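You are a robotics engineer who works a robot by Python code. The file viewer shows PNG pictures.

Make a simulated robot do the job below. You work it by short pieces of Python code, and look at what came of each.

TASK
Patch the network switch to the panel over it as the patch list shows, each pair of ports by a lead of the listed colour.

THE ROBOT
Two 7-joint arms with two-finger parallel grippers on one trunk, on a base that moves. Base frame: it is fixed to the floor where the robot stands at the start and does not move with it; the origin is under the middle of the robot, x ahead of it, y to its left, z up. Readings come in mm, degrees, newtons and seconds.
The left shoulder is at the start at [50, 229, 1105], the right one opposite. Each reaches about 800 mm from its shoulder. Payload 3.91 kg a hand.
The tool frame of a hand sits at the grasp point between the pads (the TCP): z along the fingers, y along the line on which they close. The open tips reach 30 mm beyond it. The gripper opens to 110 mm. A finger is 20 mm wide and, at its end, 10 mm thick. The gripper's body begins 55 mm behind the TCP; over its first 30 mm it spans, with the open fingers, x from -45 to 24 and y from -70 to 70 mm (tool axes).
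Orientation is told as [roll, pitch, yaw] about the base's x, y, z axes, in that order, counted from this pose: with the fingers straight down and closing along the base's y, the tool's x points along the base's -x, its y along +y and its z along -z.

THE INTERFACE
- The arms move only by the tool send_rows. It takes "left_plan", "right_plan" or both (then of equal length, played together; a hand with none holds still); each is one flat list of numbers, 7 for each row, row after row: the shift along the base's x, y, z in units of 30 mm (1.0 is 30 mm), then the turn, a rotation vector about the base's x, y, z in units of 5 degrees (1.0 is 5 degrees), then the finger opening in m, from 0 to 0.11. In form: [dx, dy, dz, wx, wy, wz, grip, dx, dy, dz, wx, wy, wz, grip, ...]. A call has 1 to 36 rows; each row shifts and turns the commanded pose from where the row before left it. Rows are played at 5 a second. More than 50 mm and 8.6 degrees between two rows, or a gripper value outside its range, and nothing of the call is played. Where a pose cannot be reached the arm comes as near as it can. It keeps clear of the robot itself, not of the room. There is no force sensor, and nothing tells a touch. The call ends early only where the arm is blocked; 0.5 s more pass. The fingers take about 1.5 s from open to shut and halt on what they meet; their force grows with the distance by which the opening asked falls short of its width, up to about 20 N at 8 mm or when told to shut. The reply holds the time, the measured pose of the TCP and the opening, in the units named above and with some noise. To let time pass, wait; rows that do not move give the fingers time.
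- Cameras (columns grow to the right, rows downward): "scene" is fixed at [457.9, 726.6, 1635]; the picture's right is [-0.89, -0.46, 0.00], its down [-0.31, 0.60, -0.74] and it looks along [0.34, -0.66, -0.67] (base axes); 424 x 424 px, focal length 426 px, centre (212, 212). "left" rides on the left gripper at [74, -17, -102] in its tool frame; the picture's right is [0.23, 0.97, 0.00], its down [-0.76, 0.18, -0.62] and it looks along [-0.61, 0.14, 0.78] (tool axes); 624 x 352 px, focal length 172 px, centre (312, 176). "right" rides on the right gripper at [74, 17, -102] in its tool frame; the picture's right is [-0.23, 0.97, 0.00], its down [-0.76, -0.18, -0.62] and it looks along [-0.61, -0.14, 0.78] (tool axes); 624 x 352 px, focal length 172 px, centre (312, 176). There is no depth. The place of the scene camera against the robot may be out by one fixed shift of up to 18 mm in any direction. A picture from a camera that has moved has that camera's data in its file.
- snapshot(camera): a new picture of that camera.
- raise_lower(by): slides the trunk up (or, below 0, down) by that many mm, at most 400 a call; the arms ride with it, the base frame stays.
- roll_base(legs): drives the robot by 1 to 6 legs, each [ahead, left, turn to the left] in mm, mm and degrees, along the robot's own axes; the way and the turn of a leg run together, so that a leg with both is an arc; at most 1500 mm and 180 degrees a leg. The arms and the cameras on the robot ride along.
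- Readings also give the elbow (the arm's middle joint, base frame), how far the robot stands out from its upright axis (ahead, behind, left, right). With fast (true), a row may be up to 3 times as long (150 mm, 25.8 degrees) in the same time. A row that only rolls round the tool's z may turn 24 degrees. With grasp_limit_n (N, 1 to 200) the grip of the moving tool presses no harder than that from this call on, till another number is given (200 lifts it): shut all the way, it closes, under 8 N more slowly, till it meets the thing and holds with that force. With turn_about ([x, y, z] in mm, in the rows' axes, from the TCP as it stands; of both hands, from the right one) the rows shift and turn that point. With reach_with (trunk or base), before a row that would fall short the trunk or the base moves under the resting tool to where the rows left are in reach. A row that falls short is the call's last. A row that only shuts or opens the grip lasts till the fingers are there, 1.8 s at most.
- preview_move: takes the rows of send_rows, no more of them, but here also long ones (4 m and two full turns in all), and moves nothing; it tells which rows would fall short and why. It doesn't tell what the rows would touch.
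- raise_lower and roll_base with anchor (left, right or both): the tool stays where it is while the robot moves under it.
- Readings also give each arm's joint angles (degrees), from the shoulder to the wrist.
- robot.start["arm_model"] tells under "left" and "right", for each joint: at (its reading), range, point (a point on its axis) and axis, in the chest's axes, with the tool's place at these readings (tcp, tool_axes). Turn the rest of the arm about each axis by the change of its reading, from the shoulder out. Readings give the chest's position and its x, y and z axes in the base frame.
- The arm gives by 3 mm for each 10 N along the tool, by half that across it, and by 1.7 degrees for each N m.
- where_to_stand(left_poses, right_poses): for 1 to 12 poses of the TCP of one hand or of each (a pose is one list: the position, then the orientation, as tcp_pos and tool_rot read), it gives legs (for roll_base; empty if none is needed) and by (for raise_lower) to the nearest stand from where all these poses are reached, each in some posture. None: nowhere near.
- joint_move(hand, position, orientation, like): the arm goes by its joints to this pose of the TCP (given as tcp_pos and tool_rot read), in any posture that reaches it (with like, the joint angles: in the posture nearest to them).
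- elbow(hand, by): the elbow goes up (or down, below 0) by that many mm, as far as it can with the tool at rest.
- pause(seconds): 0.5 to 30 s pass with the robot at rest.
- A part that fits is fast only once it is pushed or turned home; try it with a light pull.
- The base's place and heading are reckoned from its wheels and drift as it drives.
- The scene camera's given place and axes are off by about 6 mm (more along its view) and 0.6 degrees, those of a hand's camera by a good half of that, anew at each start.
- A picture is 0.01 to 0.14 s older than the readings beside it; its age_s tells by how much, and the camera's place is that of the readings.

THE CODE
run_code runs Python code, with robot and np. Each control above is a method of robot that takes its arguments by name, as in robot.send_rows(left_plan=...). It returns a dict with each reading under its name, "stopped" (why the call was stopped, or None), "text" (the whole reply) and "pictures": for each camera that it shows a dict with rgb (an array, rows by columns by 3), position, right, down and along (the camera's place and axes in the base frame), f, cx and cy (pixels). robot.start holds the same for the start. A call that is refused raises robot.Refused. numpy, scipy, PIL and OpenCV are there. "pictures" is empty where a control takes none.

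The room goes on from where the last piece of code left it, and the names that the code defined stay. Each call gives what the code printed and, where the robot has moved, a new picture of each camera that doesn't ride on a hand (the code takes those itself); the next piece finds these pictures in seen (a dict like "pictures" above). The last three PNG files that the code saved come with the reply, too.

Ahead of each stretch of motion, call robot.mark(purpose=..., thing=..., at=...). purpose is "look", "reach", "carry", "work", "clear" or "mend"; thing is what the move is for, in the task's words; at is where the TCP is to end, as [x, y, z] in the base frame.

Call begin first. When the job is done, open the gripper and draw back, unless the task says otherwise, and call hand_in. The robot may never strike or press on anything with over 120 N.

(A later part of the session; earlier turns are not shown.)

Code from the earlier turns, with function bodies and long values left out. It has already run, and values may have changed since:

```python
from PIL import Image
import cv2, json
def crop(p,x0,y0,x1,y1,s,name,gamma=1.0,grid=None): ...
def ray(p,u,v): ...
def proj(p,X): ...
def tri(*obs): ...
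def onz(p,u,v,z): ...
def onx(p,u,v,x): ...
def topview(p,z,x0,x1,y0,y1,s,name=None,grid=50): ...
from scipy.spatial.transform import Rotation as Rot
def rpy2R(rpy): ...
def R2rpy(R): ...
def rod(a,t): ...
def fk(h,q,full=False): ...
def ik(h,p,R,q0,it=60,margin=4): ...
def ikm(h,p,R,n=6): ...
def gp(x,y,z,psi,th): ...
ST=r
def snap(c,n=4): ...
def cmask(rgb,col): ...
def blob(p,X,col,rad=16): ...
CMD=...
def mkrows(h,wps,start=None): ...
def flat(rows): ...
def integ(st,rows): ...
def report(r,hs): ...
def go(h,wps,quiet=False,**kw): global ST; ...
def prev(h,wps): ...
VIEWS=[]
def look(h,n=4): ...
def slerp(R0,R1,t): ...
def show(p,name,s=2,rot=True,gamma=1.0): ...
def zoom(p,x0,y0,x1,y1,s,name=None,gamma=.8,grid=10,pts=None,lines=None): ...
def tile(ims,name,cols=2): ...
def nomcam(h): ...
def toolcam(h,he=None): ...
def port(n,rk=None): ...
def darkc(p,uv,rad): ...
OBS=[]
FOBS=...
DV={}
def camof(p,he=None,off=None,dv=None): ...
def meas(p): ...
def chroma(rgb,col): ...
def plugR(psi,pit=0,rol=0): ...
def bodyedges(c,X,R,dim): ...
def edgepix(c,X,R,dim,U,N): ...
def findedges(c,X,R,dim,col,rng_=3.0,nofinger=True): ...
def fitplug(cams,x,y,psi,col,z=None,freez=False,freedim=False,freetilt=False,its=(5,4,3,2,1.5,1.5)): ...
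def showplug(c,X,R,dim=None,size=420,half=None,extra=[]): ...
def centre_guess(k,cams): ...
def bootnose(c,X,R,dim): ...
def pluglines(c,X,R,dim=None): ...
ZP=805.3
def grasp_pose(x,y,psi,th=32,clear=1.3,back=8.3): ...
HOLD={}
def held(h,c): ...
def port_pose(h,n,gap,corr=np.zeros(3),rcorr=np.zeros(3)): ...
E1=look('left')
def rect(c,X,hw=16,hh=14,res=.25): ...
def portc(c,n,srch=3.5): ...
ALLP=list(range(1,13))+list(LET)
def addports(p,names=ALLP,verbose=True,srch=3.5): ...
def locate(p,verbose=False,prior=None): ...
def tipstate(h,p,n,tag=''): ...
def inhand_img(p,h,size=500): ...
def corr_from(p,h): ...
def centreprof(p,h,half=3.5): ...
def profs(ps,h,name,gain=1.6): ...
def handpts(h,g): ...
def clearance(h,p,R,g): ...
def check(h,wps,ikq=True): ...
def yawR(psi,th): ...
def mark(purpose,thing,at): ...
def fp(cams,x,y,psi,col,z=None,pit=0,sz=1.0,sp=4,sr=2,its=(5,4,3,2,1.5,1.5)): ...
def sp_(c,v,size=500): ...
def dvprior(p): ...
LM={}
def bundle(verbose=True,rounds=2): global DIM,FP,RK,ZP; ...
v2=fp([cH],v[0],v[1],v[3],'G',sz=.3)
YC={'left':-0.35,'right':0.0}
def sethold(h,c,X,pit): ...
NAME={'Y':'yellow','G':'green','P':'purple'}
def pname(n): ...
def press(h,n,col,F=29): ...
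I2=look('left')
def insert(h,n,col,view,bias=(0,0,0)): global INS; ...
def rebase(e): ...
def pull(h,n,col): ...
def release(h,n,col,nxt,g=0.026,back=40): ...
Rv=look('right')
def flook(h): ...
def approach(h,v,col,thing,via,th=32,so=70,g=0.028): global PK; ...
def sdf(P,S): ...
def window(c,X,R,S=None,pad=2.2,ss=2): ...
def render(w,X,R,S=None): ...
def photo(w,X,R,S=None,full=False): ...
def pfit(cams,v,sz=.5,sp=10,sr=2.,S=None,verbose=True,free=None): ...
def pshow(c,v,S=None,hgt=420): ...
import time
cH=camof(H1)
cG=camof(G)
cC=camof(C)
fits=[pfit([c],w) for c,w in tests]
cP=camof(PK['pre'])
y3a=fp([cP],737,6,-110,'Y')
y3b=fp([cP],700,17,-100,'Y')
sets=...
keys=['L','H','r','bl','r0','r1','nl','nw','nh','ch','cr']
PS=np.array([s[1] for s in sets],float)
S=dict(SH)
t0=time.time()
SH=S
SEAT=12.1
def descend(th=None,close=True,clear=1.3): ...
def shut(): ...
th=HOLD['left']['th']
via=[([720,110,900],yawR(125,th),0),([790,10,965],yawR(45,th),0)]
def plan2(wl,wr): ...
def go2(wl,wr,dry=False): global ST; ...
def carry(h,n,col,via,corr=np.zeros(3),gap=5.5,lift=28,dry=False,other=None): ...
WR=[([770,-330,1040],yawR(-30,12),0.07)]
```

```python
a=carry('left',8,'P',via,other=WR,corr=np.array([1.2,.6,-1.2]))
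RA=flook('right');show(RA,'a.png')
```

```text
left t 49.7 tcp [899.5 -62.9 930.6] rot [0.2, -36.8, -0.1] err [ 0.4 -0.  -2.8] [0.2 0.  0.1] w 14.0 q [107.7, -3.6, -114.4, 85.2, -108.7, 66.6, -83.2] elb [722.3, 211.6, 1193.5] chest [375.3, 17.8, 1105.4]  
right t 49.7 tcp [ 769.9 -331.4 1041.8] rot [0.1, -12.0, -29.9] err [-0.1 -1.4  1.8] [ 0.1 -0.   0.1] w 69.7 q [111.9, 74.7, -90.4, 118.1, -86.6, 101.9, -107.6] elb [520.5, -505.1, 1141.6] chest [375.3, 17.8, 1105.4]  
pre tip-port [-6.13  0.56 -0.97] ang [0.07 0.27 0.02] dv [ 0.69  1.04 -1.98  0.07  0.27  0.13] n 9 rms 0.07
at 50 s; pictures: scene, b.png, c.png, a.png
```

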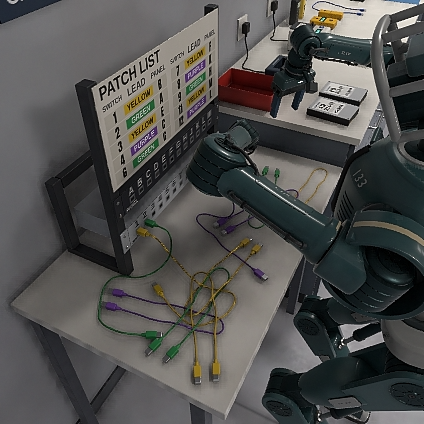

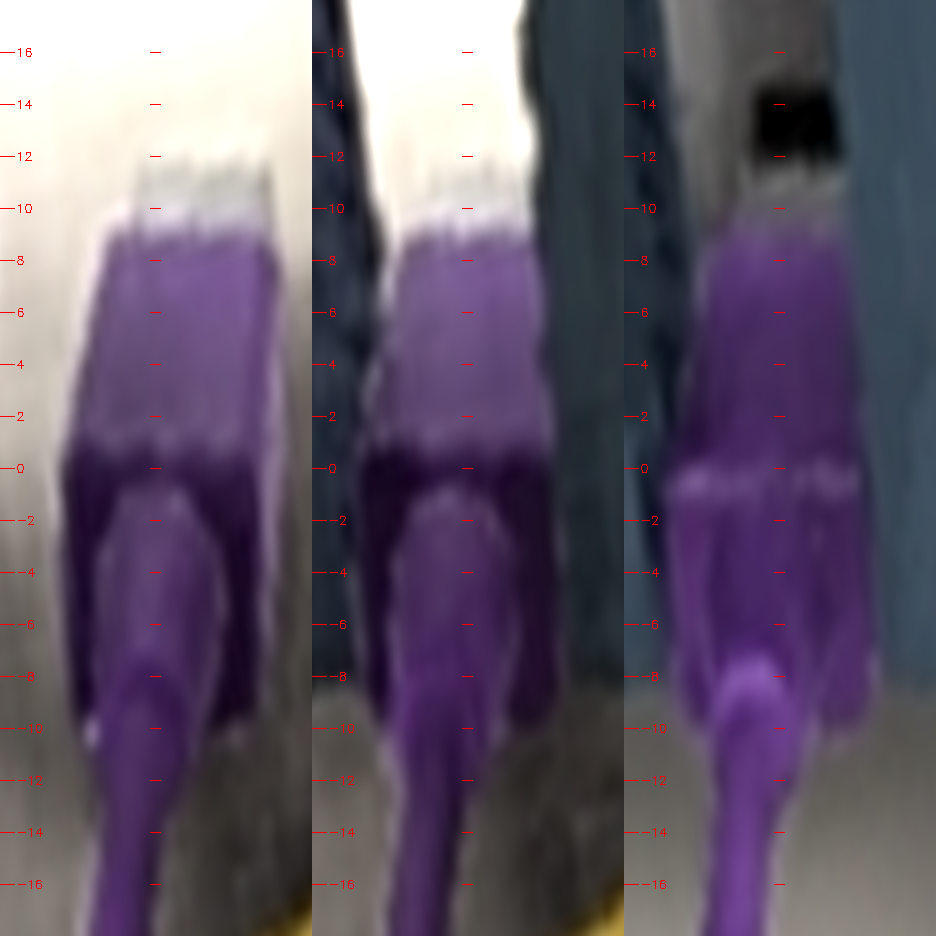

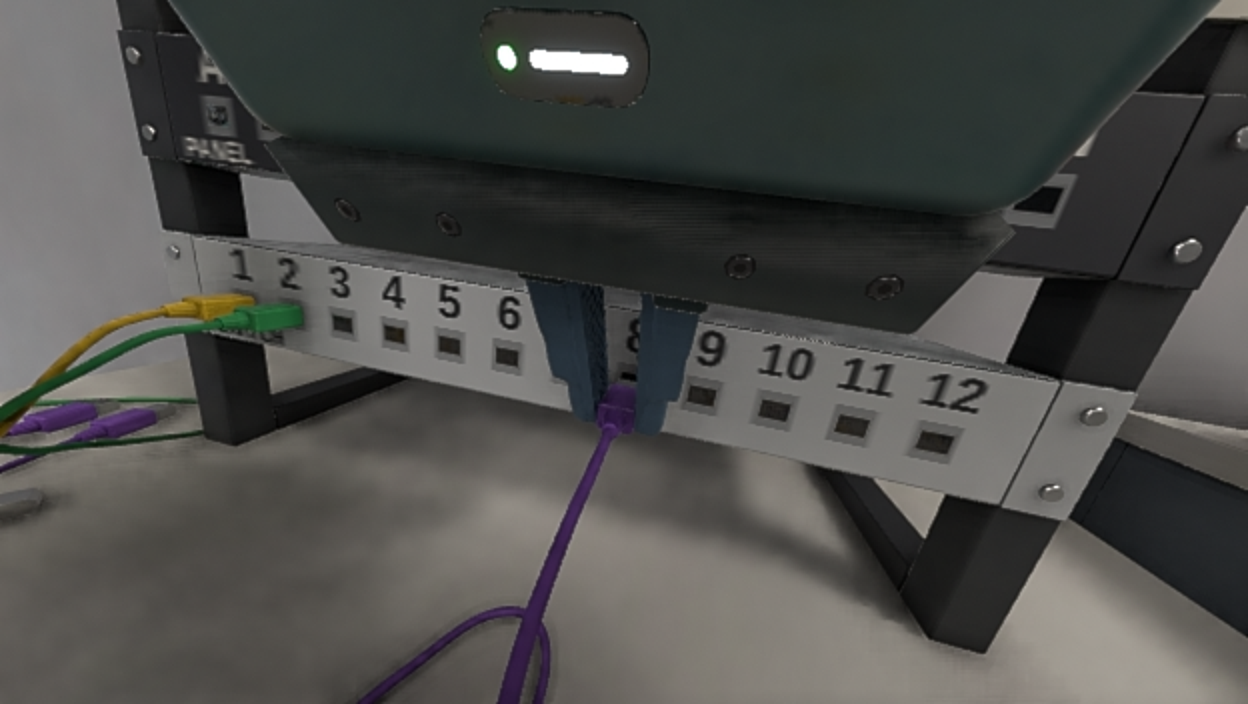

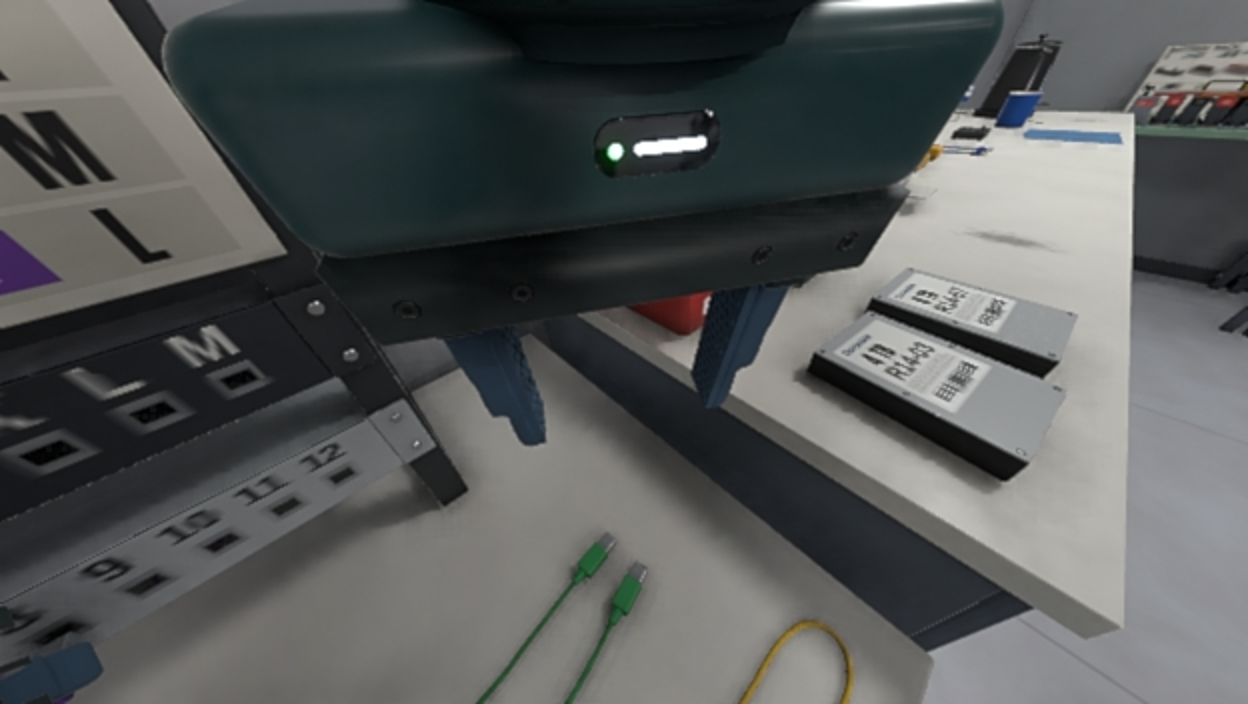

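```python
def insert(h,n,col,view,bias=(0,0,0.2)):
    global INS
    corr=corr_from(view,h)-np.array(bias);d0=DV[view['id']].copy();t=np.radians(HOLD[h]['th'])
    cxx=.3*np.sin(t)**2+.15*np.cos(t)**2;cxz=.15*np.sin(t)*np.cos(t)
    P=lambda depth,F:port_pose(h,n,-depth,corr+[0,0,F*cxz])
    INS=dict(h=h,n=n,corr=corr,P=P,cxx=cxx,d0=d0,views=[view],col=col,bias=np.array(bias))
    mark('work',f'press the {NAME[col]} plug into {pname(n)}',P(SEAT,0)[0])
    r=go(h,[(*P(-2.5,0),0,3.2),(*P(1,0),0,1.8),(*P(6.5,8),0,2.8)],quiet=True)
    a=look(h);a['loaded']=True;locate(a,prior=d0+[-2.,0,.5,0,0,0]);e=tipstate(h,a,n,'fed');INS['views'].append(a)
    if r['stopped'] or e[0]<2.1: print('CHECK: not in');return False
    rebase(.8*(e-INS['bias']));return press(h,n,col)
def press(h,n,col,F=33):
    P=INS['P'];d0=INS['d0'];cxx=INS['cxx'];D=SEAT+F*cxx
    r=go(h,[(*P(12,20),0,2.8),(*P(D,27),0,2.4)],quiet=True)
    a=look(h);a['loaded']=True;locate(a,prior=d0+[-6,0,1.5,0,0,0]);e=tipstate(h,a,n,'home');INS['views'].append(a);INS['home']=e
    print('force about',round((D-e[0])/cxx),'N')
    if r['stopped'] or e[0]<SEAT-1.4: print('CHECK: not home');return False
    return pull(h,n,col)
ok=insert('left',8,'P',a)
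profs(INS['views'],'left','a.png')
```

```text
fed tip-port [ 4.33 -0.18  0.73] ang [ 0.1  -0.04  0.07] dv [-1.61  0.76 -0.97  0.1  -0.04  0.18] n 9 rms 0.02
home tip-port [10.76 -0.1   0.65] ang [ 0.2   0.5  -0.02] dv [-7.29  1.02  0.27  0.2   0.5   0.1 ] n 9 rms 0.03
force about 40 N
pull tip-port [10.7  -0.05  0.74] ang [ 0.05 -0.18 -0.07] dv [ 2.12  1.15 -2.56  0.05 -0.18  0.04] n 9 rms 0.04
HOLDS 0.06 t 53.3 w 14.0
at 53 s; pictures: scene, a.png
```

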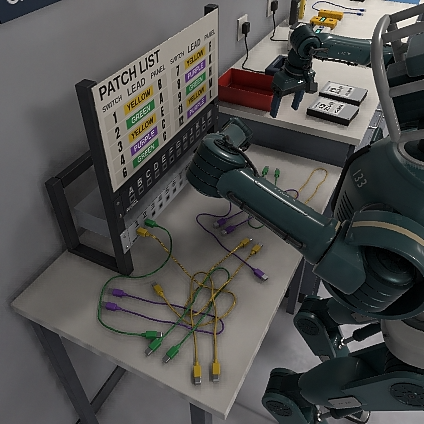

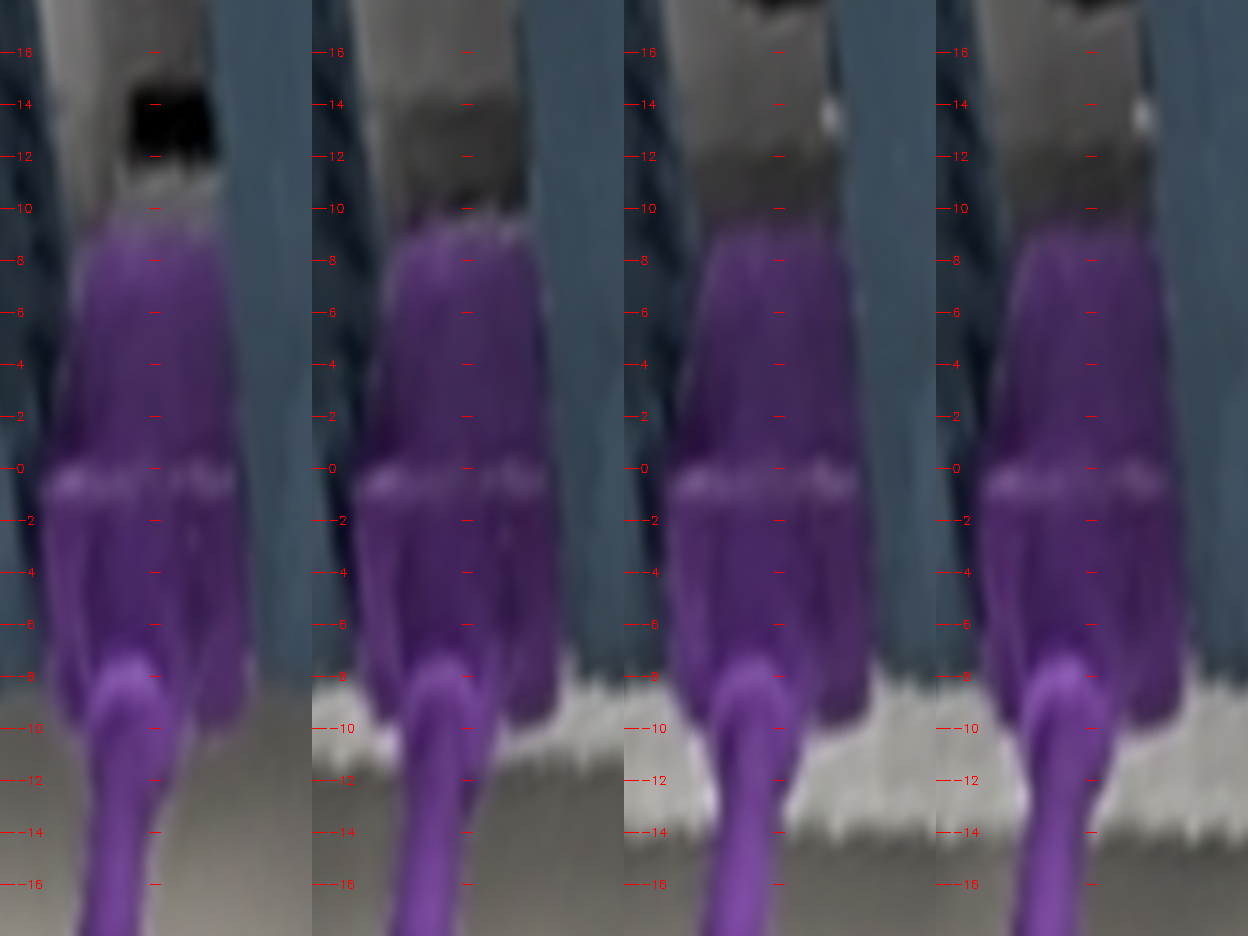

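```python
def flook(h):
    p=look(h);DV[p['id']]=dvprior(p)*[.95,.95,.95,.7,.7,.7];return p
for th in (25,32):
    pg,Rg=grasp_pose(738.5,7,-110,th=th)
    W=release('left',8,'P',[([810,10,985],yawR(-45,th),0.028),(pg-Rg[:,2]*70,Rg,0.028),(pg,Rg,0.028)])
    check('left',W)
    ch=np.array(ST['chest position'])
    for h in('left','right'):
        for nm,(p,R) in {'grasp':(pg,Rg),'port3':(port(3)+[-27,0,26],yawR(0,th)),'port7':(port(7)+[-27,0,26],yawR(0,th))}.items():
            q,ep,er=ik(h,p-ch,R,ST[h+'_joint angles'],margin=1);print(th,h,nm,q.round(0),round(ep,1),round(er,1))
```

```text
21 rows; min clear rack(all,body) table(tips,body) bench: [  6.  29.   2.  73. 322.] at [ 0  0 20 20  0]
left hand would fall short: row 15, 16, 17, 18, 19 (row 15: joint 7 at its end (1 is at the shoulder); short by 12.0 mm and 7.0 degrees; another posture of the arm reaches the last pose; with reach_with the robot looks for a place from which the rows are in reach)
25 left grasp [ 120.    5. -146.  119. -104.    6. -171.] 17.4 11.1
25 left port3 [ 106.   26. -110.   97. -102.   67. -106.] 0.0 0.0
25 left port7 [ 103.    3. -107.   79.  -99.   71. -101.] 0.0 0.0
25 right grasp [  88.    0. -106.   87.  -84.   98.   17.] 0.0 0.0
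25 right port3 [  98.   -4. -101.   71. -104.   76. -102.] 0.0 0.0
25 right port7 [  98.   21. -100.   93. -107.   75. -105.] 0.0 0.0
21 rows; min clear rack(all,body) table(tips,body) bench: [  6.  29.   2.  58. 322.] at [ 0  0 20 20  0]
left hand would fall short: row 15, 16, 17, 18, 19 (row 15: joint 7 at its end (1 is at the shoulder); short by 12.0 mm and 7.0 degrees; another posture of the arm reaches the last pose; with reach_with the robot looks for a place from which the rows are in reach)
32 left grasp [ 115.   11. -146.  112. -163.  -12. -118.] 18.2 8.7
32 left port3 [ 107.   27. -112.  102. -111.   65.  -98.] 0.0 0.0
32 left port7 [ 104.    4. -109.   84. -107.   69.  -93.] 0.0 0.0
32 right grasp [  87.   -5. -107.   80.  -82.  104.   15.] 0.0 0.0
32 right port3 [  99.   -3. -103.   76. -111.   74.  -95.] 0.0 0.0
32 right port7 [  98.   22. -102.   98. -115.   73.  -98.] 0.0 0.0
at 53 s; pictures: scene
```

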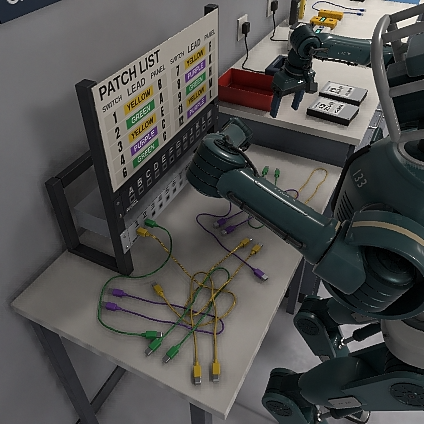

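```python
WL=release('left',8,'P',[([800,150,1020],yawR(25,25),0.028),([720,400,1020],yawR(75,15),0.028),([718,404,1018],yawR(76,15),0.028)])
pr0,Rr0,g0=CMD['right']
WR=[(pr0,Rr0,g0)]*5+[([795,-165,985],yawR(-32,28),0.028,30),([796,-160,983],yawR(-32,28),0.028,3),(None,None,0.028)]
go2(WL,WR,dry=True)
mark('clear','purple plug in switch port 8',WL[-1][0])
go2(WL,WR)
RB=flook('right');LB=flook('left');show(RB,'b.png')
ims=[]
for p,w in((VIEWS[1],110),(RA,70),(RB,28)):
    for s in(1,-1):
        tc=toolcam('right');pts=proj(tc,[[9.7,s*(w/2+.74),29.1],[-9.7,s*(w/2+.74),29.1]]);u0,v0=int(pts[0][0]),int(pts[0][1]);print(w,s,pts.round(1).tolist())
        ims.append(zoom(p,u0-20,v0-8,u0+20,v0+26,11,gamma=.6,grid=5,pts=pts))
tile(ims,'a.png')
```

```text
18 every row is in reach
left t 57.5 tcp [ 719.5  405.  1016.9] rot [0.0, -14.8, 76.2] err [ 1.5  1.  -1.1] [-0.2  0.   0.2] w 27.7 q [134.7, 79.9, -118.3, 125.0, -88.1, 106.0, -62.2] elb [483.2, 551.1, 1148.4] chest [376.1, 18.6, 1105.0]  
right t 57.5 tcp [ 795.1 -161.6  982.9] rot [0.3, -28.0, -32.0] err [-0.9 -1.6 -0.1] [ 0.2 -0.1  0.1] w 28.1 q [106.0, 43.0, -97.9, 126.1, -104.5, 96.9, -66.8] elb [655.2, -406.9, 1171.9] chest [376.1, 18.6, 1105.0]  
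110 1 [[374.8, 126.7], [374.9, 146.9]]
110 -1 [[250.6, 153.6], [259.3, 170.1]]
70 1 [[350.5, 132.0], [352.5, 151.4]]
70 -1 [[271.0, 149.2], [278.5, 166.3]]
28 1 [[326.0, 137.3], [329.8, 156.0]]
28 -1 [[293.3, 144.4], [299.3, 162.1]]
at 57 s; pictures: scene, b.png, a.png
```

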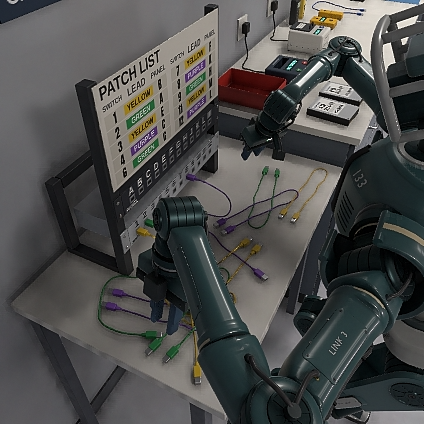

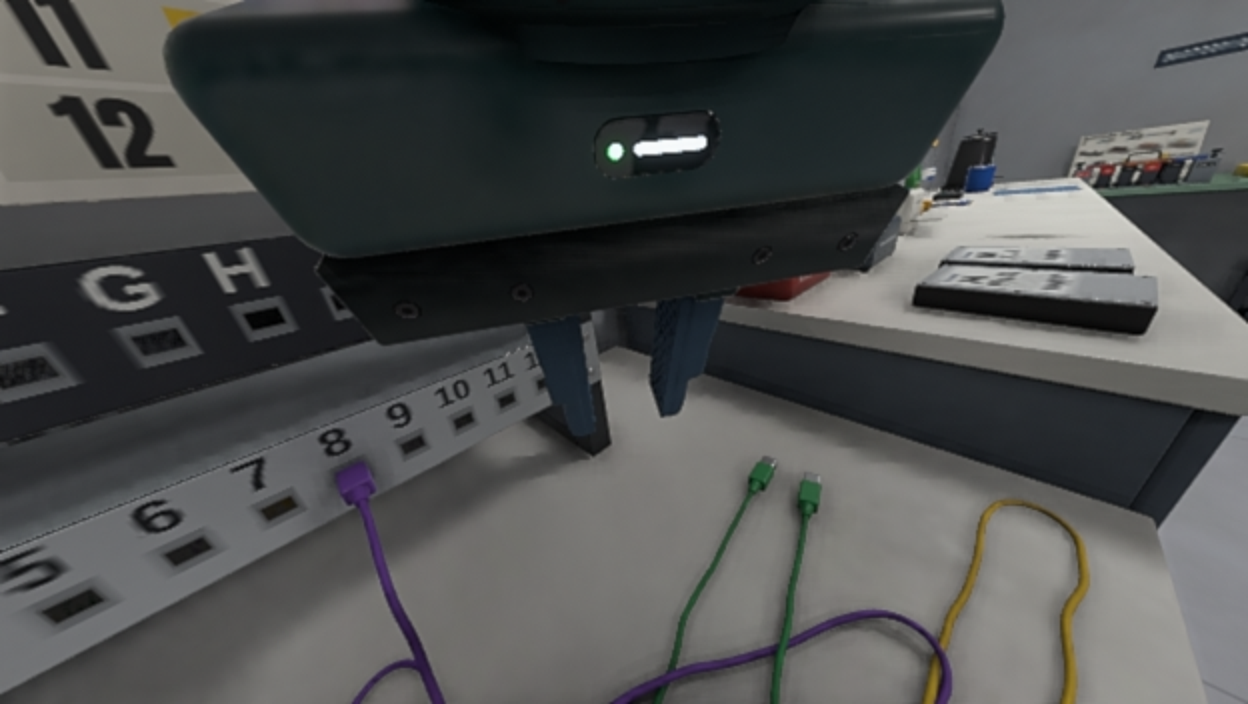

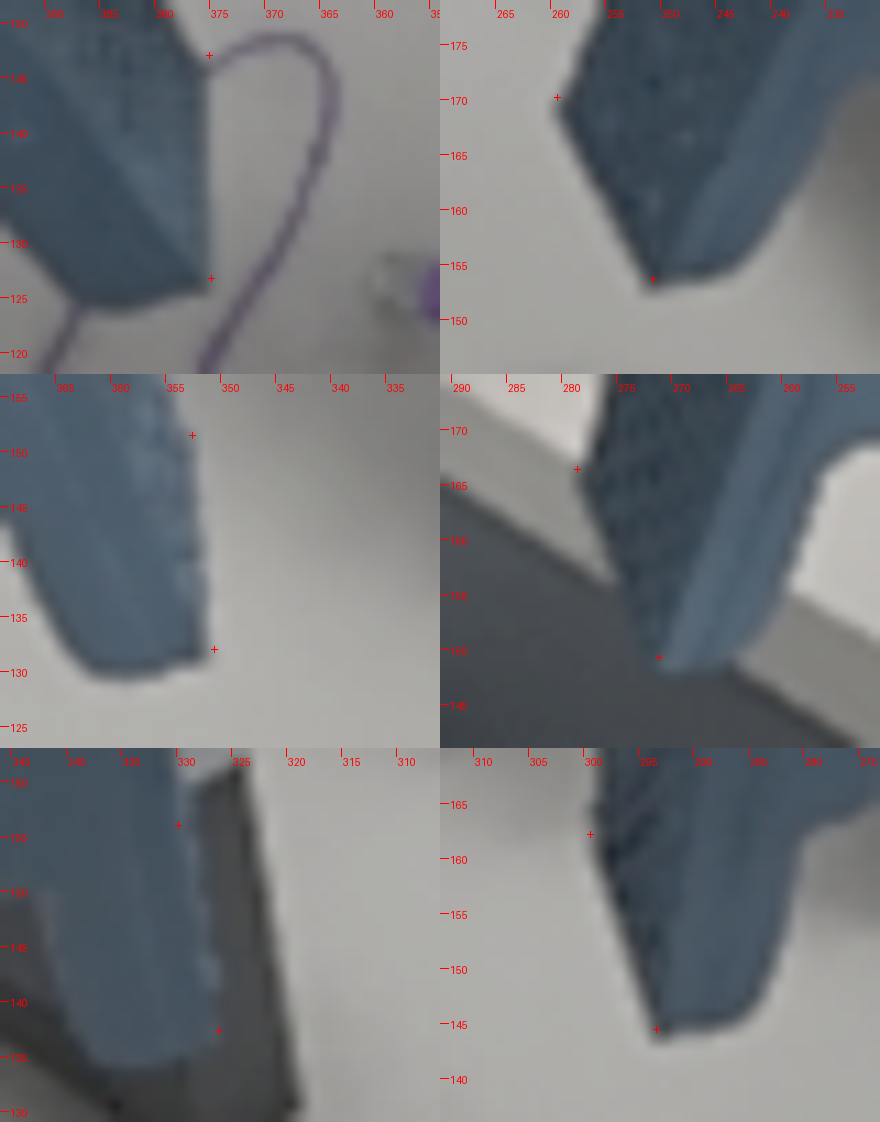

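```python
FOBS['right']=[(110,1,1,(375.0,125.4)),(110,1,-1,(375.2,145.5)),(110,-1,1,(251,152.3)),(110,-1,-1,(259.5,169)),(69.8,1,1,(350.9,130.8)),(69.8,-1,1,(271.2,148)),(69.8,-1,-1,(278.7,165.3)),(28.1,1,1,(326.1,136.2)),(28.1,-1,1,(293.6,143.2))]
addports(RA,srch=5);addports(RB,srch=5)
for k,(x,y,psi) in {'G3a':(812,-318,-84),'G3b':(774,-322,-75)}.items():
    w=fp([camof(RB)],x,y,psi,'G',sz=.2,its=(7,6,5,4,3,2,1.5));LM[k]=dict(v=w*[1,1,1,1,0,0],views=[1,RA['id'],RB['id']])
for q in VIEWS:
    if q.get('loaded'): pass
for q in(I2,): q['skip']=True
t0=time.time();bundle(True,2);print(time.time()-t0)
```

```text
33 8:[-1.4  1.1] [13.4  7.4]; 9:[-1.1 -0.5] [13.2  8.4]; 10:[-1.1 -0.6] [13.2  8.3]; 11:[-0.8 -0.7] [13.2  8.5]; 12:[-0.7 -0.9] [13.1  8.4]; L:[-0.8 -1.2] [12.2  8.3]; M:[-0.8 -1.2] [12.2  8.3]
37 5:[-0.8 -1. ] [13.2  8.6]; 6:[-0.8 -1.1] [13.3  8.6]; 7:[-0.6 -1.1] [13.2  8.6]; 9:[-0.4 -1.2] [13.2  8.6]; 10:[-0.4 -1.2] [13.1  8.4]; 11:[-0.3 -1.3] [13.   8.5]; G:[-0.8 -1.4] [12.8  8.7]; H:[-0.6 -1.4] [12.4  8.5]
plug [ 806.1 -310.5  806.7  -78.9    2.2    2.2] n 24 rms 0.33
plug [ 768.  -314.3  806.2  -76.3    0.     0.7] n 26 rms 0.29
rack [946.3  175.37 909.1   -0.13  33.97  99.9   -0.1   -0.04   0.01] [0.4  0.24 0.57 0.06 0.03 0.1  0.14 0.08 0.03]
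HEl [-4.4  -0.93  4.    0.05  0.04 -0.34] [0.29 0.2  0.57 0.06 0.08 0.06]
HEr [ 2.5   0.23 -6.86 -0.19 -0.01  0.02] [0.35 0.29 0.67 0.08 0.11 0.08]
FP [ 9.69 29.02  0.77] DIM [22.69 13.79 10.97] ZP 806.31 0.58
0 rms 0.05 0.0 1 dv [ 0.04 -0.04 -0.1  -0.09  0.08 -0.02] read [-0.4  0.3 -0.1  0.   0.1 -0. ]
1 rms 0.05 0.32 27 dv [-0.15  0.12 -0.05  0.02  0.12 -0.1 ] read [ 0.2  0.4  0.1 -0.   0.1 -0. ]
2 rms 0.05 0.25 149 dv [-0.95 -1.07  0.64 -0.02  0.13 -0.25] read [-0.8 -0.8  0.3  0.   0.2 -0.2]
3 rms 0.02 0.19 172 dv [ 0.41  0.44 -0.18  0.13  0.11 -0.06] read [ 0.6  0.3 -0.2  0.1  0.2 -0.1]
4 rms 0.03 0.18 193 dv [-0.5   0.09 -0.03  0.16  0.16  0.1 ] read [ 0.   0.2 -0.2  0.2  0.3  0.2]
6 rms 0.05 0.16 250 dv [ 0.25  1.24  0.13  0.2  -0.15 -0.1 ] read [ 1.2  1.8 -0.1  0.1 -0.  -0.1]
14 rms 0.03 0.2 89 dv [ 0.6  -0.35  1.15  0.12 -0.15  0.17] read [ 0.5 -0.4  0.8  0.1 -0.1  0.2]
15 rms 0.0 0.2 183 dv [ 1.59  0.16 -0.87 -0.06 -0.14  0.25] read [ 1.4  1.5 -0.6 -0.1 -0.2  0.4]
21 rms 0.03 0.0 1 dv [ 1.48  0.9  -1.73 -0.   -0.02  0.24] read [ 2.4  0.8 -1.8  0.   0.   0.3]
27 rms 0.05 0.0 1 dv [ 1.28  0.9  -2.68 -0.21 -0.    0.11] read [ 1.3  1.  -3.  -0.2  0.1  0. ]
32 rms 0.06 0.0 1 dv [ 0.53  0.64 -1.95  0.09  0.19  0.12] read [ 0.3  0.1 -2.7  0.1  0.   0.2]
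33 rms 0.34 0.2 61 dv [ 0.25 -0.84  2.11 -0.04  0.02  0.23] read [ 0.5 -1.4  1.9  0.1 -0.1  0.2]
37 rms 0.06 0.32 49 dv [-0.81 -0.33 -0.26  0.1  -0.13  0.09] read [-0.5 -0.6 -0.7  0.2 -0.1  0.1]
G1a [844.3 382.4 806.2 184.9  -0.2   0.1]
G1b [847.  344.4 806.3 184.7  -0.3  -0.1]
P1a [930.8 329.2 806.6  10.    0.2   0.1]
P1b [940.2 290.9 806.4  10.7   0.2  -0. ]
P3a [829.  -37.2 806.1  66.2  -0.1   0. ]
P3b [795.7 -20.2 806.3  66.5   0.2  -0.1]
G3a [ 807.  -312.6  806.3  -82.1    0.1    0.2]
G3b [ 768.2 -316.6  806.3  -76.4    0.     0.1]
17.34106969833374
at 57 s; pictures: none, as the robot has not moved
```

```python
USED={1,2,8}
OBS[:]=[o for o in OBS if not(o[0]==RA['id'] and o[1]==8)]
def addports(p,names=ALLP,verbose=True,srch=3.5):
    c=camof(p);OBS[:]=[o for o in OBS if o[0]!=p['id']];out=[]
    for n in names:
        if n in USED: continue
        q=portc(c,n,srch)
        if q is not None: OBS.append((p['id'],n,q[0]));out.append(f'{n}:{q[1].round(1)} {np.round(q[2],1)}')
    if verbose: print(p['id'],'; '.join(out))
    return len(out)
v=fp([camof(Rv)],738.5,7,-110,'Y',sz=.2)
pg,Rg=grasp_pose(738.5,7,-110,th=30)
via=[([785,-50,965],yawR(-75,30),0.028)]
check('right',via+[(pg-Rg[:,2]*70,Rg,0.028),(pg,Rg,0.028)])
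v=approach('right',[738.5,7,806,-110],'Y','yellow lead, plug for switch port 3',via,th=30)
```

```text
plug [ 737.5    7.2  806.3 -107.6    0.    -0.6] n 14 rms 0.13
13 rows; min clear rack(all,body) table(tips,body) bench: [ 90.  90.   2.  63. 266.] at [ 4  4 12 12  0]
every row is in reach
right t 60.3 tcp [756.2  55.2 892.6] rot [0.1, -30.2, -110.1] err [ 0.4  0.8 -0.8] [-0.2 -0.  -0. ] w 28.1 q [100.5, -10.9, -111.8, 74.5, -67.5, 100.2, 10.0] elb [726.3, -133.1, 1153.8] chest [375.6, 18.6, 1104.3]  
plug [ 737.8    6.9  807.6 -109.7    6.9   -0.3] n 32 rms 0.2
at 60 s; pictures: scene, a.png, b.png
```

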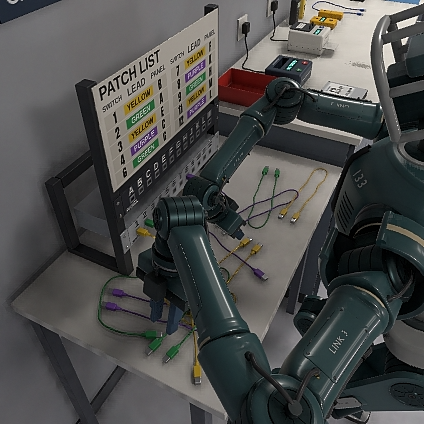

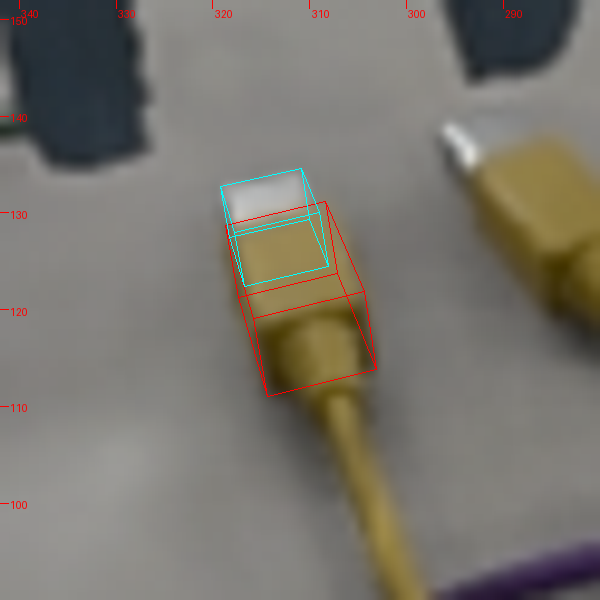

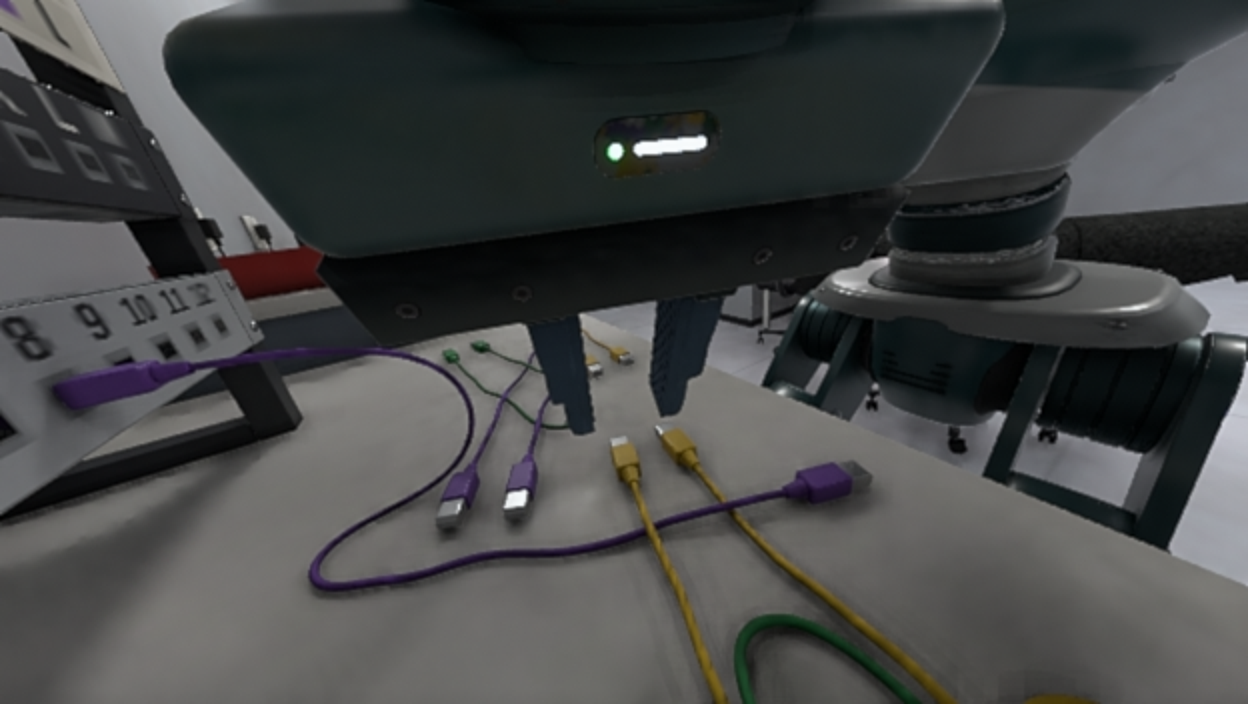

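```python
def descend(th=None,close=True,clear=1.3):
    h=PK['h'];th=th or PK['th'];c=camof(PK['pre']);v=pfit([c],PK['v'],sz=.1)
    pg,Rg=grasp_pose(v[0],v[1],v[3],th=th,clear=clear);pg=pg-DV[PK['pre']['id']][:3]
    g=PK['g'];r=go(h,[(pg-Rg[:,2]*14,Rg,g,28),(pg-Rg[:,2]*3,Rg,g,11),(pg,Rg,g,3)])
    a=flook(h);DV[a['id']]=.7*DV[a['id']]+.3*DV[PK['pre']['id']];c2=camof(a);w=fp([c2],v[0],v[1],v[3],PK['col'],pit=v[4],sz=.1);w[4]=v[4];w=pfit([c2],w,sz=.08)
    PK.update(at=a,v2=w,v1=v);sethold(h,c2,w[:3],w[4]);dy=(w[3]-R2rpy(c2['tR'])[2]+180)%360-180
    ok=abs(HOLD[h]['y'])<3 and abs(dy)<7 and not r['stopped'];print('yaw off',round(dy,1),'ok',ok)
    tile([pshow(c,v,hgt=260),pshow(c2,w,hgt=260)],'a.png')
    if ok and close: return shut()
    return False
ok=descend()
th=HOLD['right']['th']
via=[([775,45,905],yawR(-88,th),0),([825,90,950],yawR(-28,th),0)]
carry('right',3,'Y',via,dry=True)
```

```text
pfit [ 737.57    6.62  806.97 -108.95    3.53   -0.72] rms 0.82
right t 61.6 tcp [742.5  20.6 833.9] rot [0.1, -30.2, -109.1] err [ 0.7 -0.3  1.1] [-0.2 -0.  -0.1] w 28.1 q [95.8, -6.6, -116.9, 82.4, -72.7, 93.2, 12.7] elb [730.1, -157.2, 1125.4] chest [375.5, 18.6, 1104.3]  
plug [ 737.5    6.4  807.6 -109.7    6.8    1.3] n 41 rms 0.24
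pfit [ 737.42    6.35  807.04 -108.82    3.87   -0.09] rms 1.03
hold [-0.16  0.01 30.74] th 34.0
yaw off 0.2 ok True
width 14.1
22 rows; min clear rack(all,body) table(tips,body) bench: [ 21.  40.  16.  77. 442.] at [20 20  0  0  0]
every row is in reach
at 62 s; pictures: scene, a.png
```

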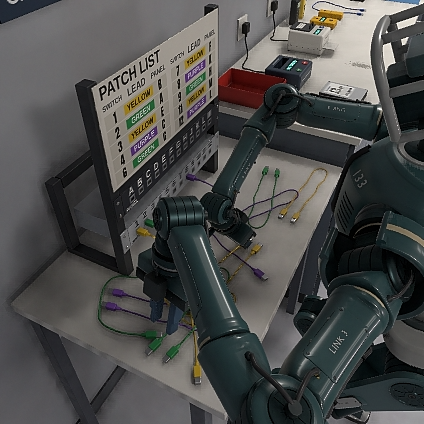

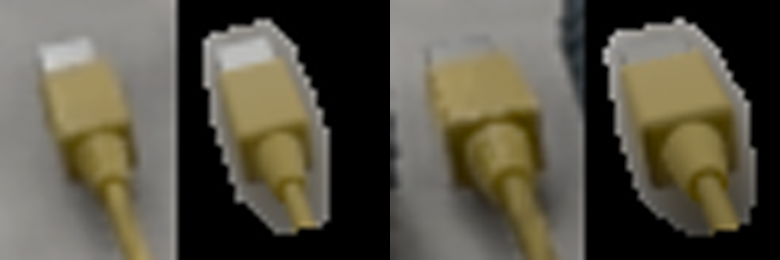

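```python
a=carry('right',3,'Y',via,corr=np.array([0,-.3,0]))
def inhand_y(p,h):
    c=camof(p);X,Rr=held(h,c);v=np.r_[X,Rot.from_matrix(Rr).as_euler('xyz',degrees=True)[::-1]]
    w=window(c,X,Rr);best=min((float((photo(w,X+Rr[:,1]*dy,Rr)**2).mean()),dy) for dy in np.arange(-1.2,1.21,.15));return round(HOLD[h]['X'][1]+best[1],2)
print('y in hand',inhand_y(PK['shut'],'right'),inhand_y(a,'right'))
```

```text
right t 67.2 tcp [899.4 106.8 934.3] rot [0.3, -34.0, -0.4] err [-0.2 -1.  -0.2] [ 0.2  0.  -0.1] w 14.1 q [107.0, -4.2, -112.6, 82.3, -105.3, 67.4, -86.7] elb [720.5, -169.3, 1191.5] chest [373.9, 18.4, 1106.1]  
pre tip-port [-5.95 -0.53  0.15] ang [ 0.22 -0.07 -0.26] dv [-0.48 -0.84  0.1   0.22 -0.07 -0.12] n 10 rms 0.03
y in hand -0.3 0.45
at 67 s; pictures: scene, b.png, c.png
```

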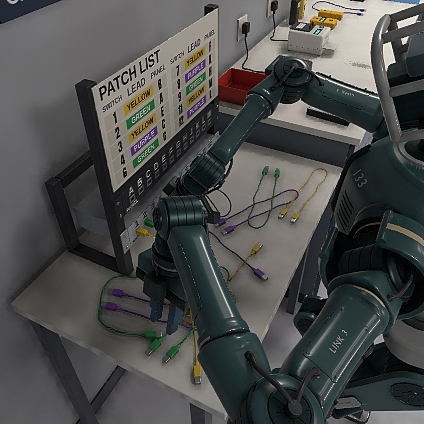

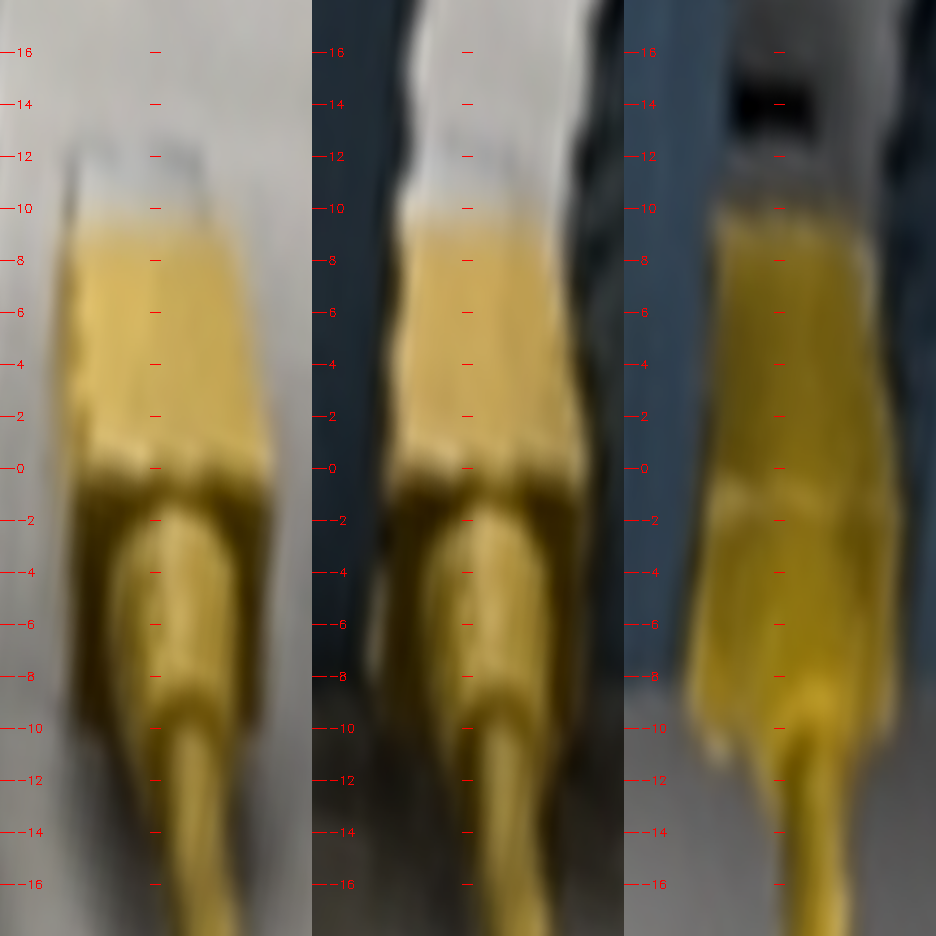

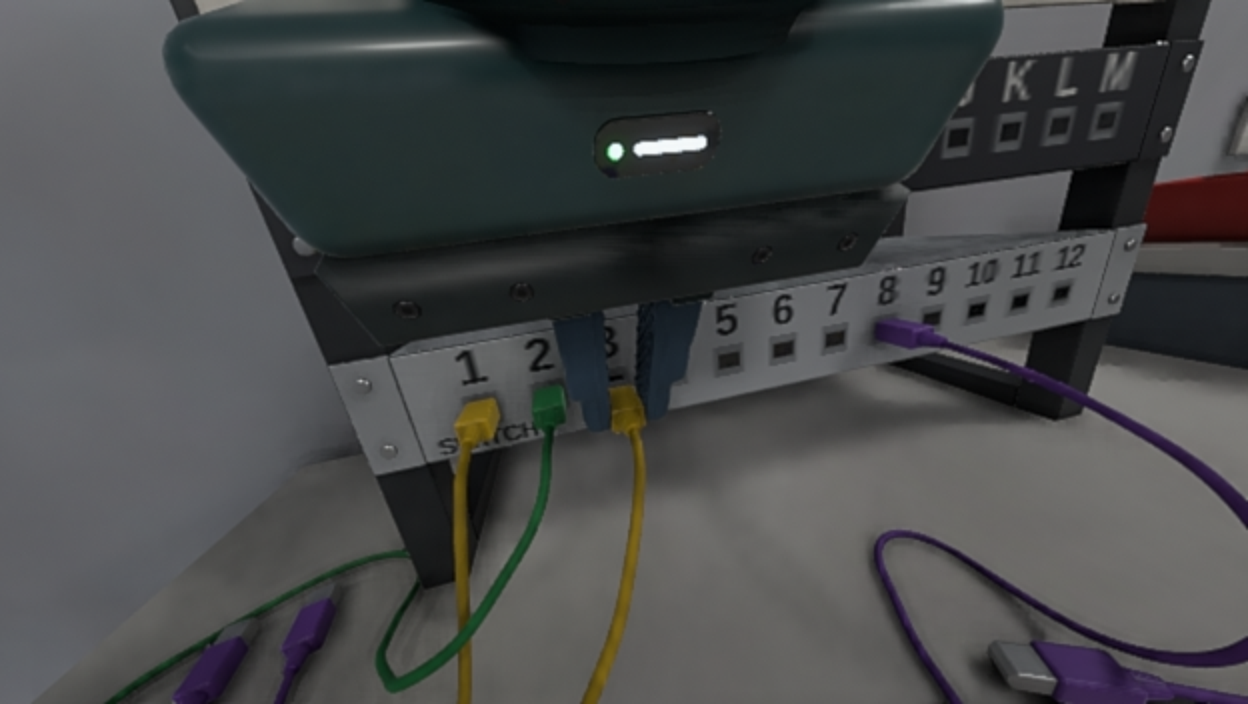

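```python
ok=insert('right',3,'Y',a,bias=(0,0,0))
def profs(ps,h,name,gain=1.6):
    ims=[]
    for p in ps:
        im,s,y=centreprof(p,h);im=np.ascontiguousarray(np.clip(im*gain,0,255).astype(np.uint8));im=cv2.resize(im,None,fx=.7,fy=1.3,interpolation=cv2.INTER_AREA)
        for k in range(-16,18,2):
            r=int((18-k)*13);cv2.line(im,(0,r),(8,r),(255,0,0),1);cv2.line(im,(81,r),(87,r),(255,0,0),1)
            if k%4==0: cv2.putText(im,str(k),(9,r+4),0,.35,(255,0,0),1)
        ims.append(im)
    Image.fromarray(np.hstack(ims)).save(name)
profs(INS['views'],'right','a.png')
```

```text
fed tip-port [3.22 0.5  0.14] ang [ 0.18  0.02 -0.28] dv [-3.72 -0.25  0.83  0.18  0.02 -0.14] n 10 rms 0.02
home tip-port [11.81  0.48  0.21] ang [ 0.02  0.36 -0.42] dv [-7.09 -0.48  2.35  0.02  0.36 -0.29] n 10 rms 0.02
force about 34 N
pull tip-port [11.88  0.42  0.23] ang [ 0.21 -0.19 -0.32] dv [ 1.16 -0.72 -0.38  0.21 -0.19 -0.18] n 10 rms 0.03
HOLDS -0.07 t 71.1 w 14.1
at 71 s; pictures: scene, a.png
```

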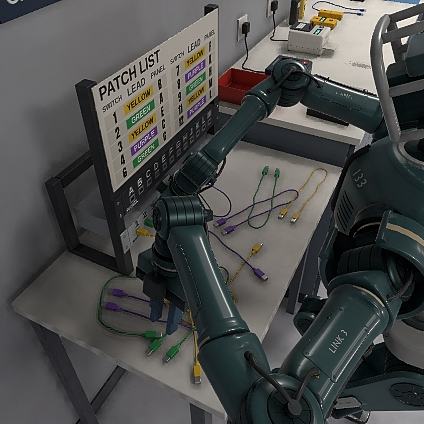

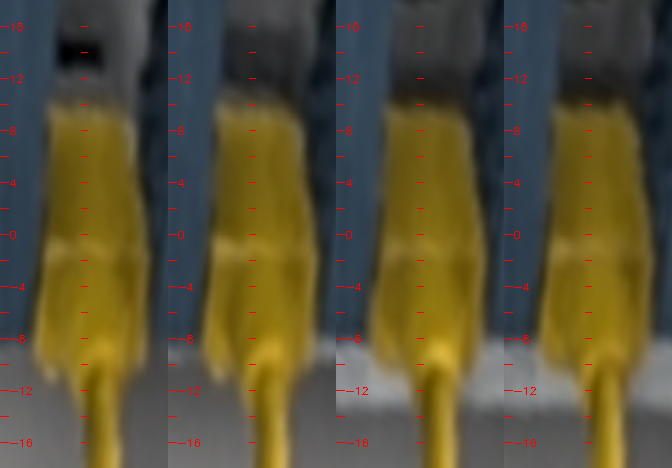

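```python
YC['right']=-0.45;USED.add(3)
v=fp([camof(VIEWS[0])],642,360,122,'Y',sz=.2,its=(7,6,5,4,3,2,1.5))
pg,Rg=grasp_pose(v[0],v[1],v[3],th=30)
WR=release('right',3,'Y',[([815,-60,1020],yawR(-25,28),0.028),([800,-290,1010],yawR(-60,22),0.028),([800,-294,1008],yawR(-61,22),0.028)])
pl0,Rl0,g0=CMD['left']
WL=[(pl0,Rl0,g0)]*6+[(pg-Rg[:,2]*78,Rg,0.028),(pg-Rg[:,2]*70,Rg,0.028,4.1)]
go2(WL,WR,dry=True)
mark('reach','yellow lead, plug for switch port 7',pg)
go2(WL,WR)
def measure(h,v,col,th,g=0.028,img=True):
    a=flook(h);c=camof(a);w=fp([c],v[0],v[1],v[3],col,sz=.2,its=(7,6,5,4,3,2,1.5,1.5))
    global PK;PK=dict(h=h,col=col,th=th,v=w,pre=a,g=g)
    if img:
        im=Image.fromarray(a['rgb']).resize((1123,634),Image.BICUBIC).rotate(180);im.paste(sp_(c,w,230),(0,0));im.save('b.png')
    return w
v=measure('left',v,'Y',30)
```

```text
plug [647.3 361.1 806.4 124.6   0.2   0.2] n 21 rms 0.1
16 every row is in reach
left t 75.1 tcp [676.3 320.2 893. ] rot [-0.1, -29.9, 124.9] err [ 0.3  0.6 -0.5] [-0.  -0.1  0.2] w 27.7 q [115.6, 53.7, -130.1, 126.8, -82.9, 95.4, 11.5] elb [606.0, 490.0, 1175.1] chest [374.6, 19.5, 1104.1]  
right t 75.1 tcp [ 799.3 -295.5 1007. ] rot [0.1, -21.7, -61.2] err [-0.7 -1.5 -1. ] [ 0.3  0.1 -0.2] w 28.1 q [128.0, 57.7, -120.0, 117.6, -91.0, 93.3, -64.9] elb [571.4, -463.1, 1209.6] chest [374.6, 19.5, 1104.1]  
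plug [647.3 358.1 806.7 118.5   1.9   0.8] n 35 rms 0.23
at 75 s; pictures: scene, b.png
```

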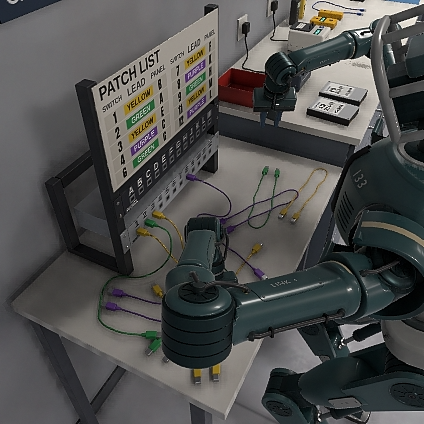

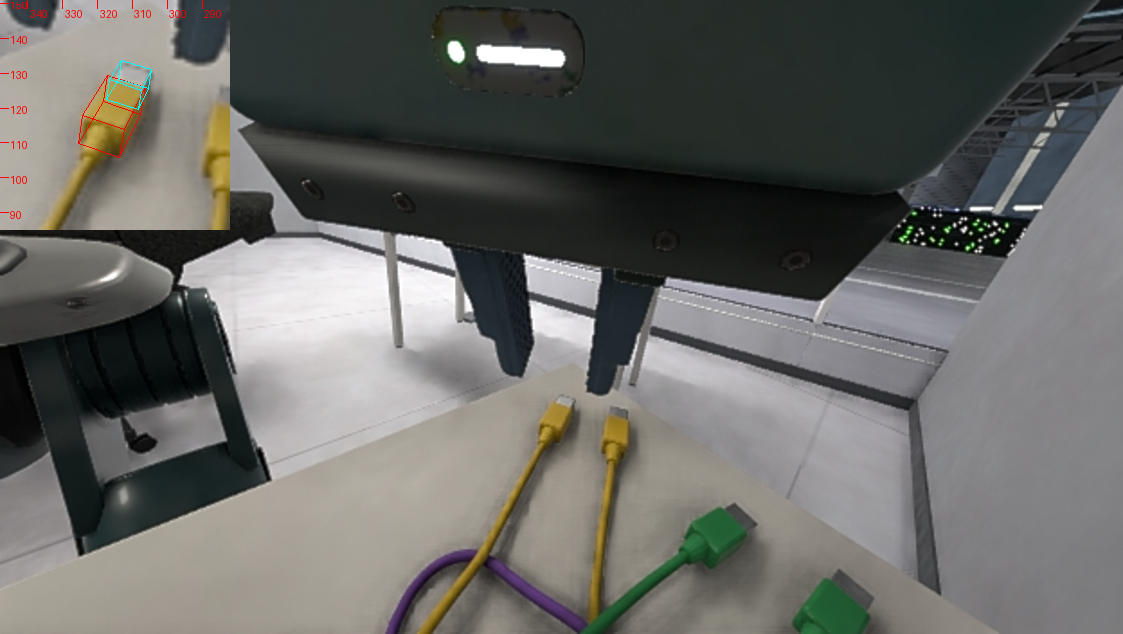

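```python
def carry(h,n,col,via,corr=None,gap=5.5,lift=28,dry=False,other=None):
    if corr is None: corr=np.array([.7,.6,-1.2]) if h=='left' else np.array([-.4,-.6,0])
    pp,Rp=port_pose(h,n,gap,corr);p0,R0_,_=CMD[h]
    W=[(p0+[0,0,lift],R0_,0,14)]+via+[(pp+[-32,0,5],Rp,0,36),(pp+[-8,0,0],Rp,0,13),(pp,Rp,0,4),(pp,Rp,0)]
    if other: rl,rr=plan2(*((W,other) if h=='left' else (other,W)));t=robot.preview_move(left_plan=flat(rl[:36]),right_plan=flat(rr[:36]))['text']
    else: t=robot.preview_move(**{h+'_plan':flat(mkrows(h,W)[0][:36])})['text']
    st=CMD[h];cl=[]
    for r in mkrows(h,W)[0]: st=integ(st,[r]);cl.append(clearance(h,*st))
    cl=np.min(cl,0);print(t,cl.round(0))
    if dry or 'every row' not in t or cl[1]<12: return
    mark('carry',f'{NAME[col]} lead to {pname(n)}',port_pose(h,n,-SEAT)[0])
    r=go2(*((W,other) if h=='left' else (other,W))) if other else go(h,W)
    a=look(h);locate(a,prior=.7*dvprior(a));e=tipstate(h,a,n,'pre');PK['port']=a
    profs([PK['at'],PK['shut'],a],h,'b.png');show(a,'c.png',1.7);return a
ok=descend()
if ok:
    th=HOLD['left']['th']
    via=[([675,270,905],yawR(95,th),0,30),([735,130,955],yawR(40,th),0,32),([815,10,955],yawR(5,th),0,32)]
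    a=carry('left',7,'Y',via)
```

```text
pfit [647.57 358.2  806.57 117.4    1.37   0.41] rms 1.05
left t 76.1 tcp [656.8 342.8 831.7] rot [0.0, -30.0, 117.6] err [ 1.8 -0.2 -3.1] [-0.   0.   0.2] w 27.7 q [103.8, 59.5, -129.6, 129.8, -98.6, 94.2, 7.7] elb [593.9, 512.0, 1129.5] chest [375.7, 17.8, 1101.2]  
plug [648.  356.8 806.4 118.2  -0.6  -0.7] n 36 rms 0.15
pfit [648.08 356.94 806.4  116.91   0.27   0.33] rms 1.38
hold [-0.18  0.93 30.15] th 30.3
yaw off -0.7 ok True
width 13.8
every row is in reach [ 22.  34.  18.  79. 356.]
left t 82.0 tcp [901.7 -28.8 933.5] rot [0.0, -30.2, 0.1] err [ 1.2  0.5 -2.7] [0.  0.1 0.2] w 13.9 q [102.9, 4.5, -107.2, 86.7, -107.1, 71.2, -92.2] elb [729.1, 252.9, 1169.4] chest [375.4, 18.0, 1106.7]  
pre tip-port [-4.66  0.5  -1.75] ang [-0.05 -0.02 -0.08] dv [ 1.53  1.09 -2.97 -0.05 -0.02  0.05] n 7 rms 0.03
at 82 s; pictures: scene, a.png, b.png, c.png
```

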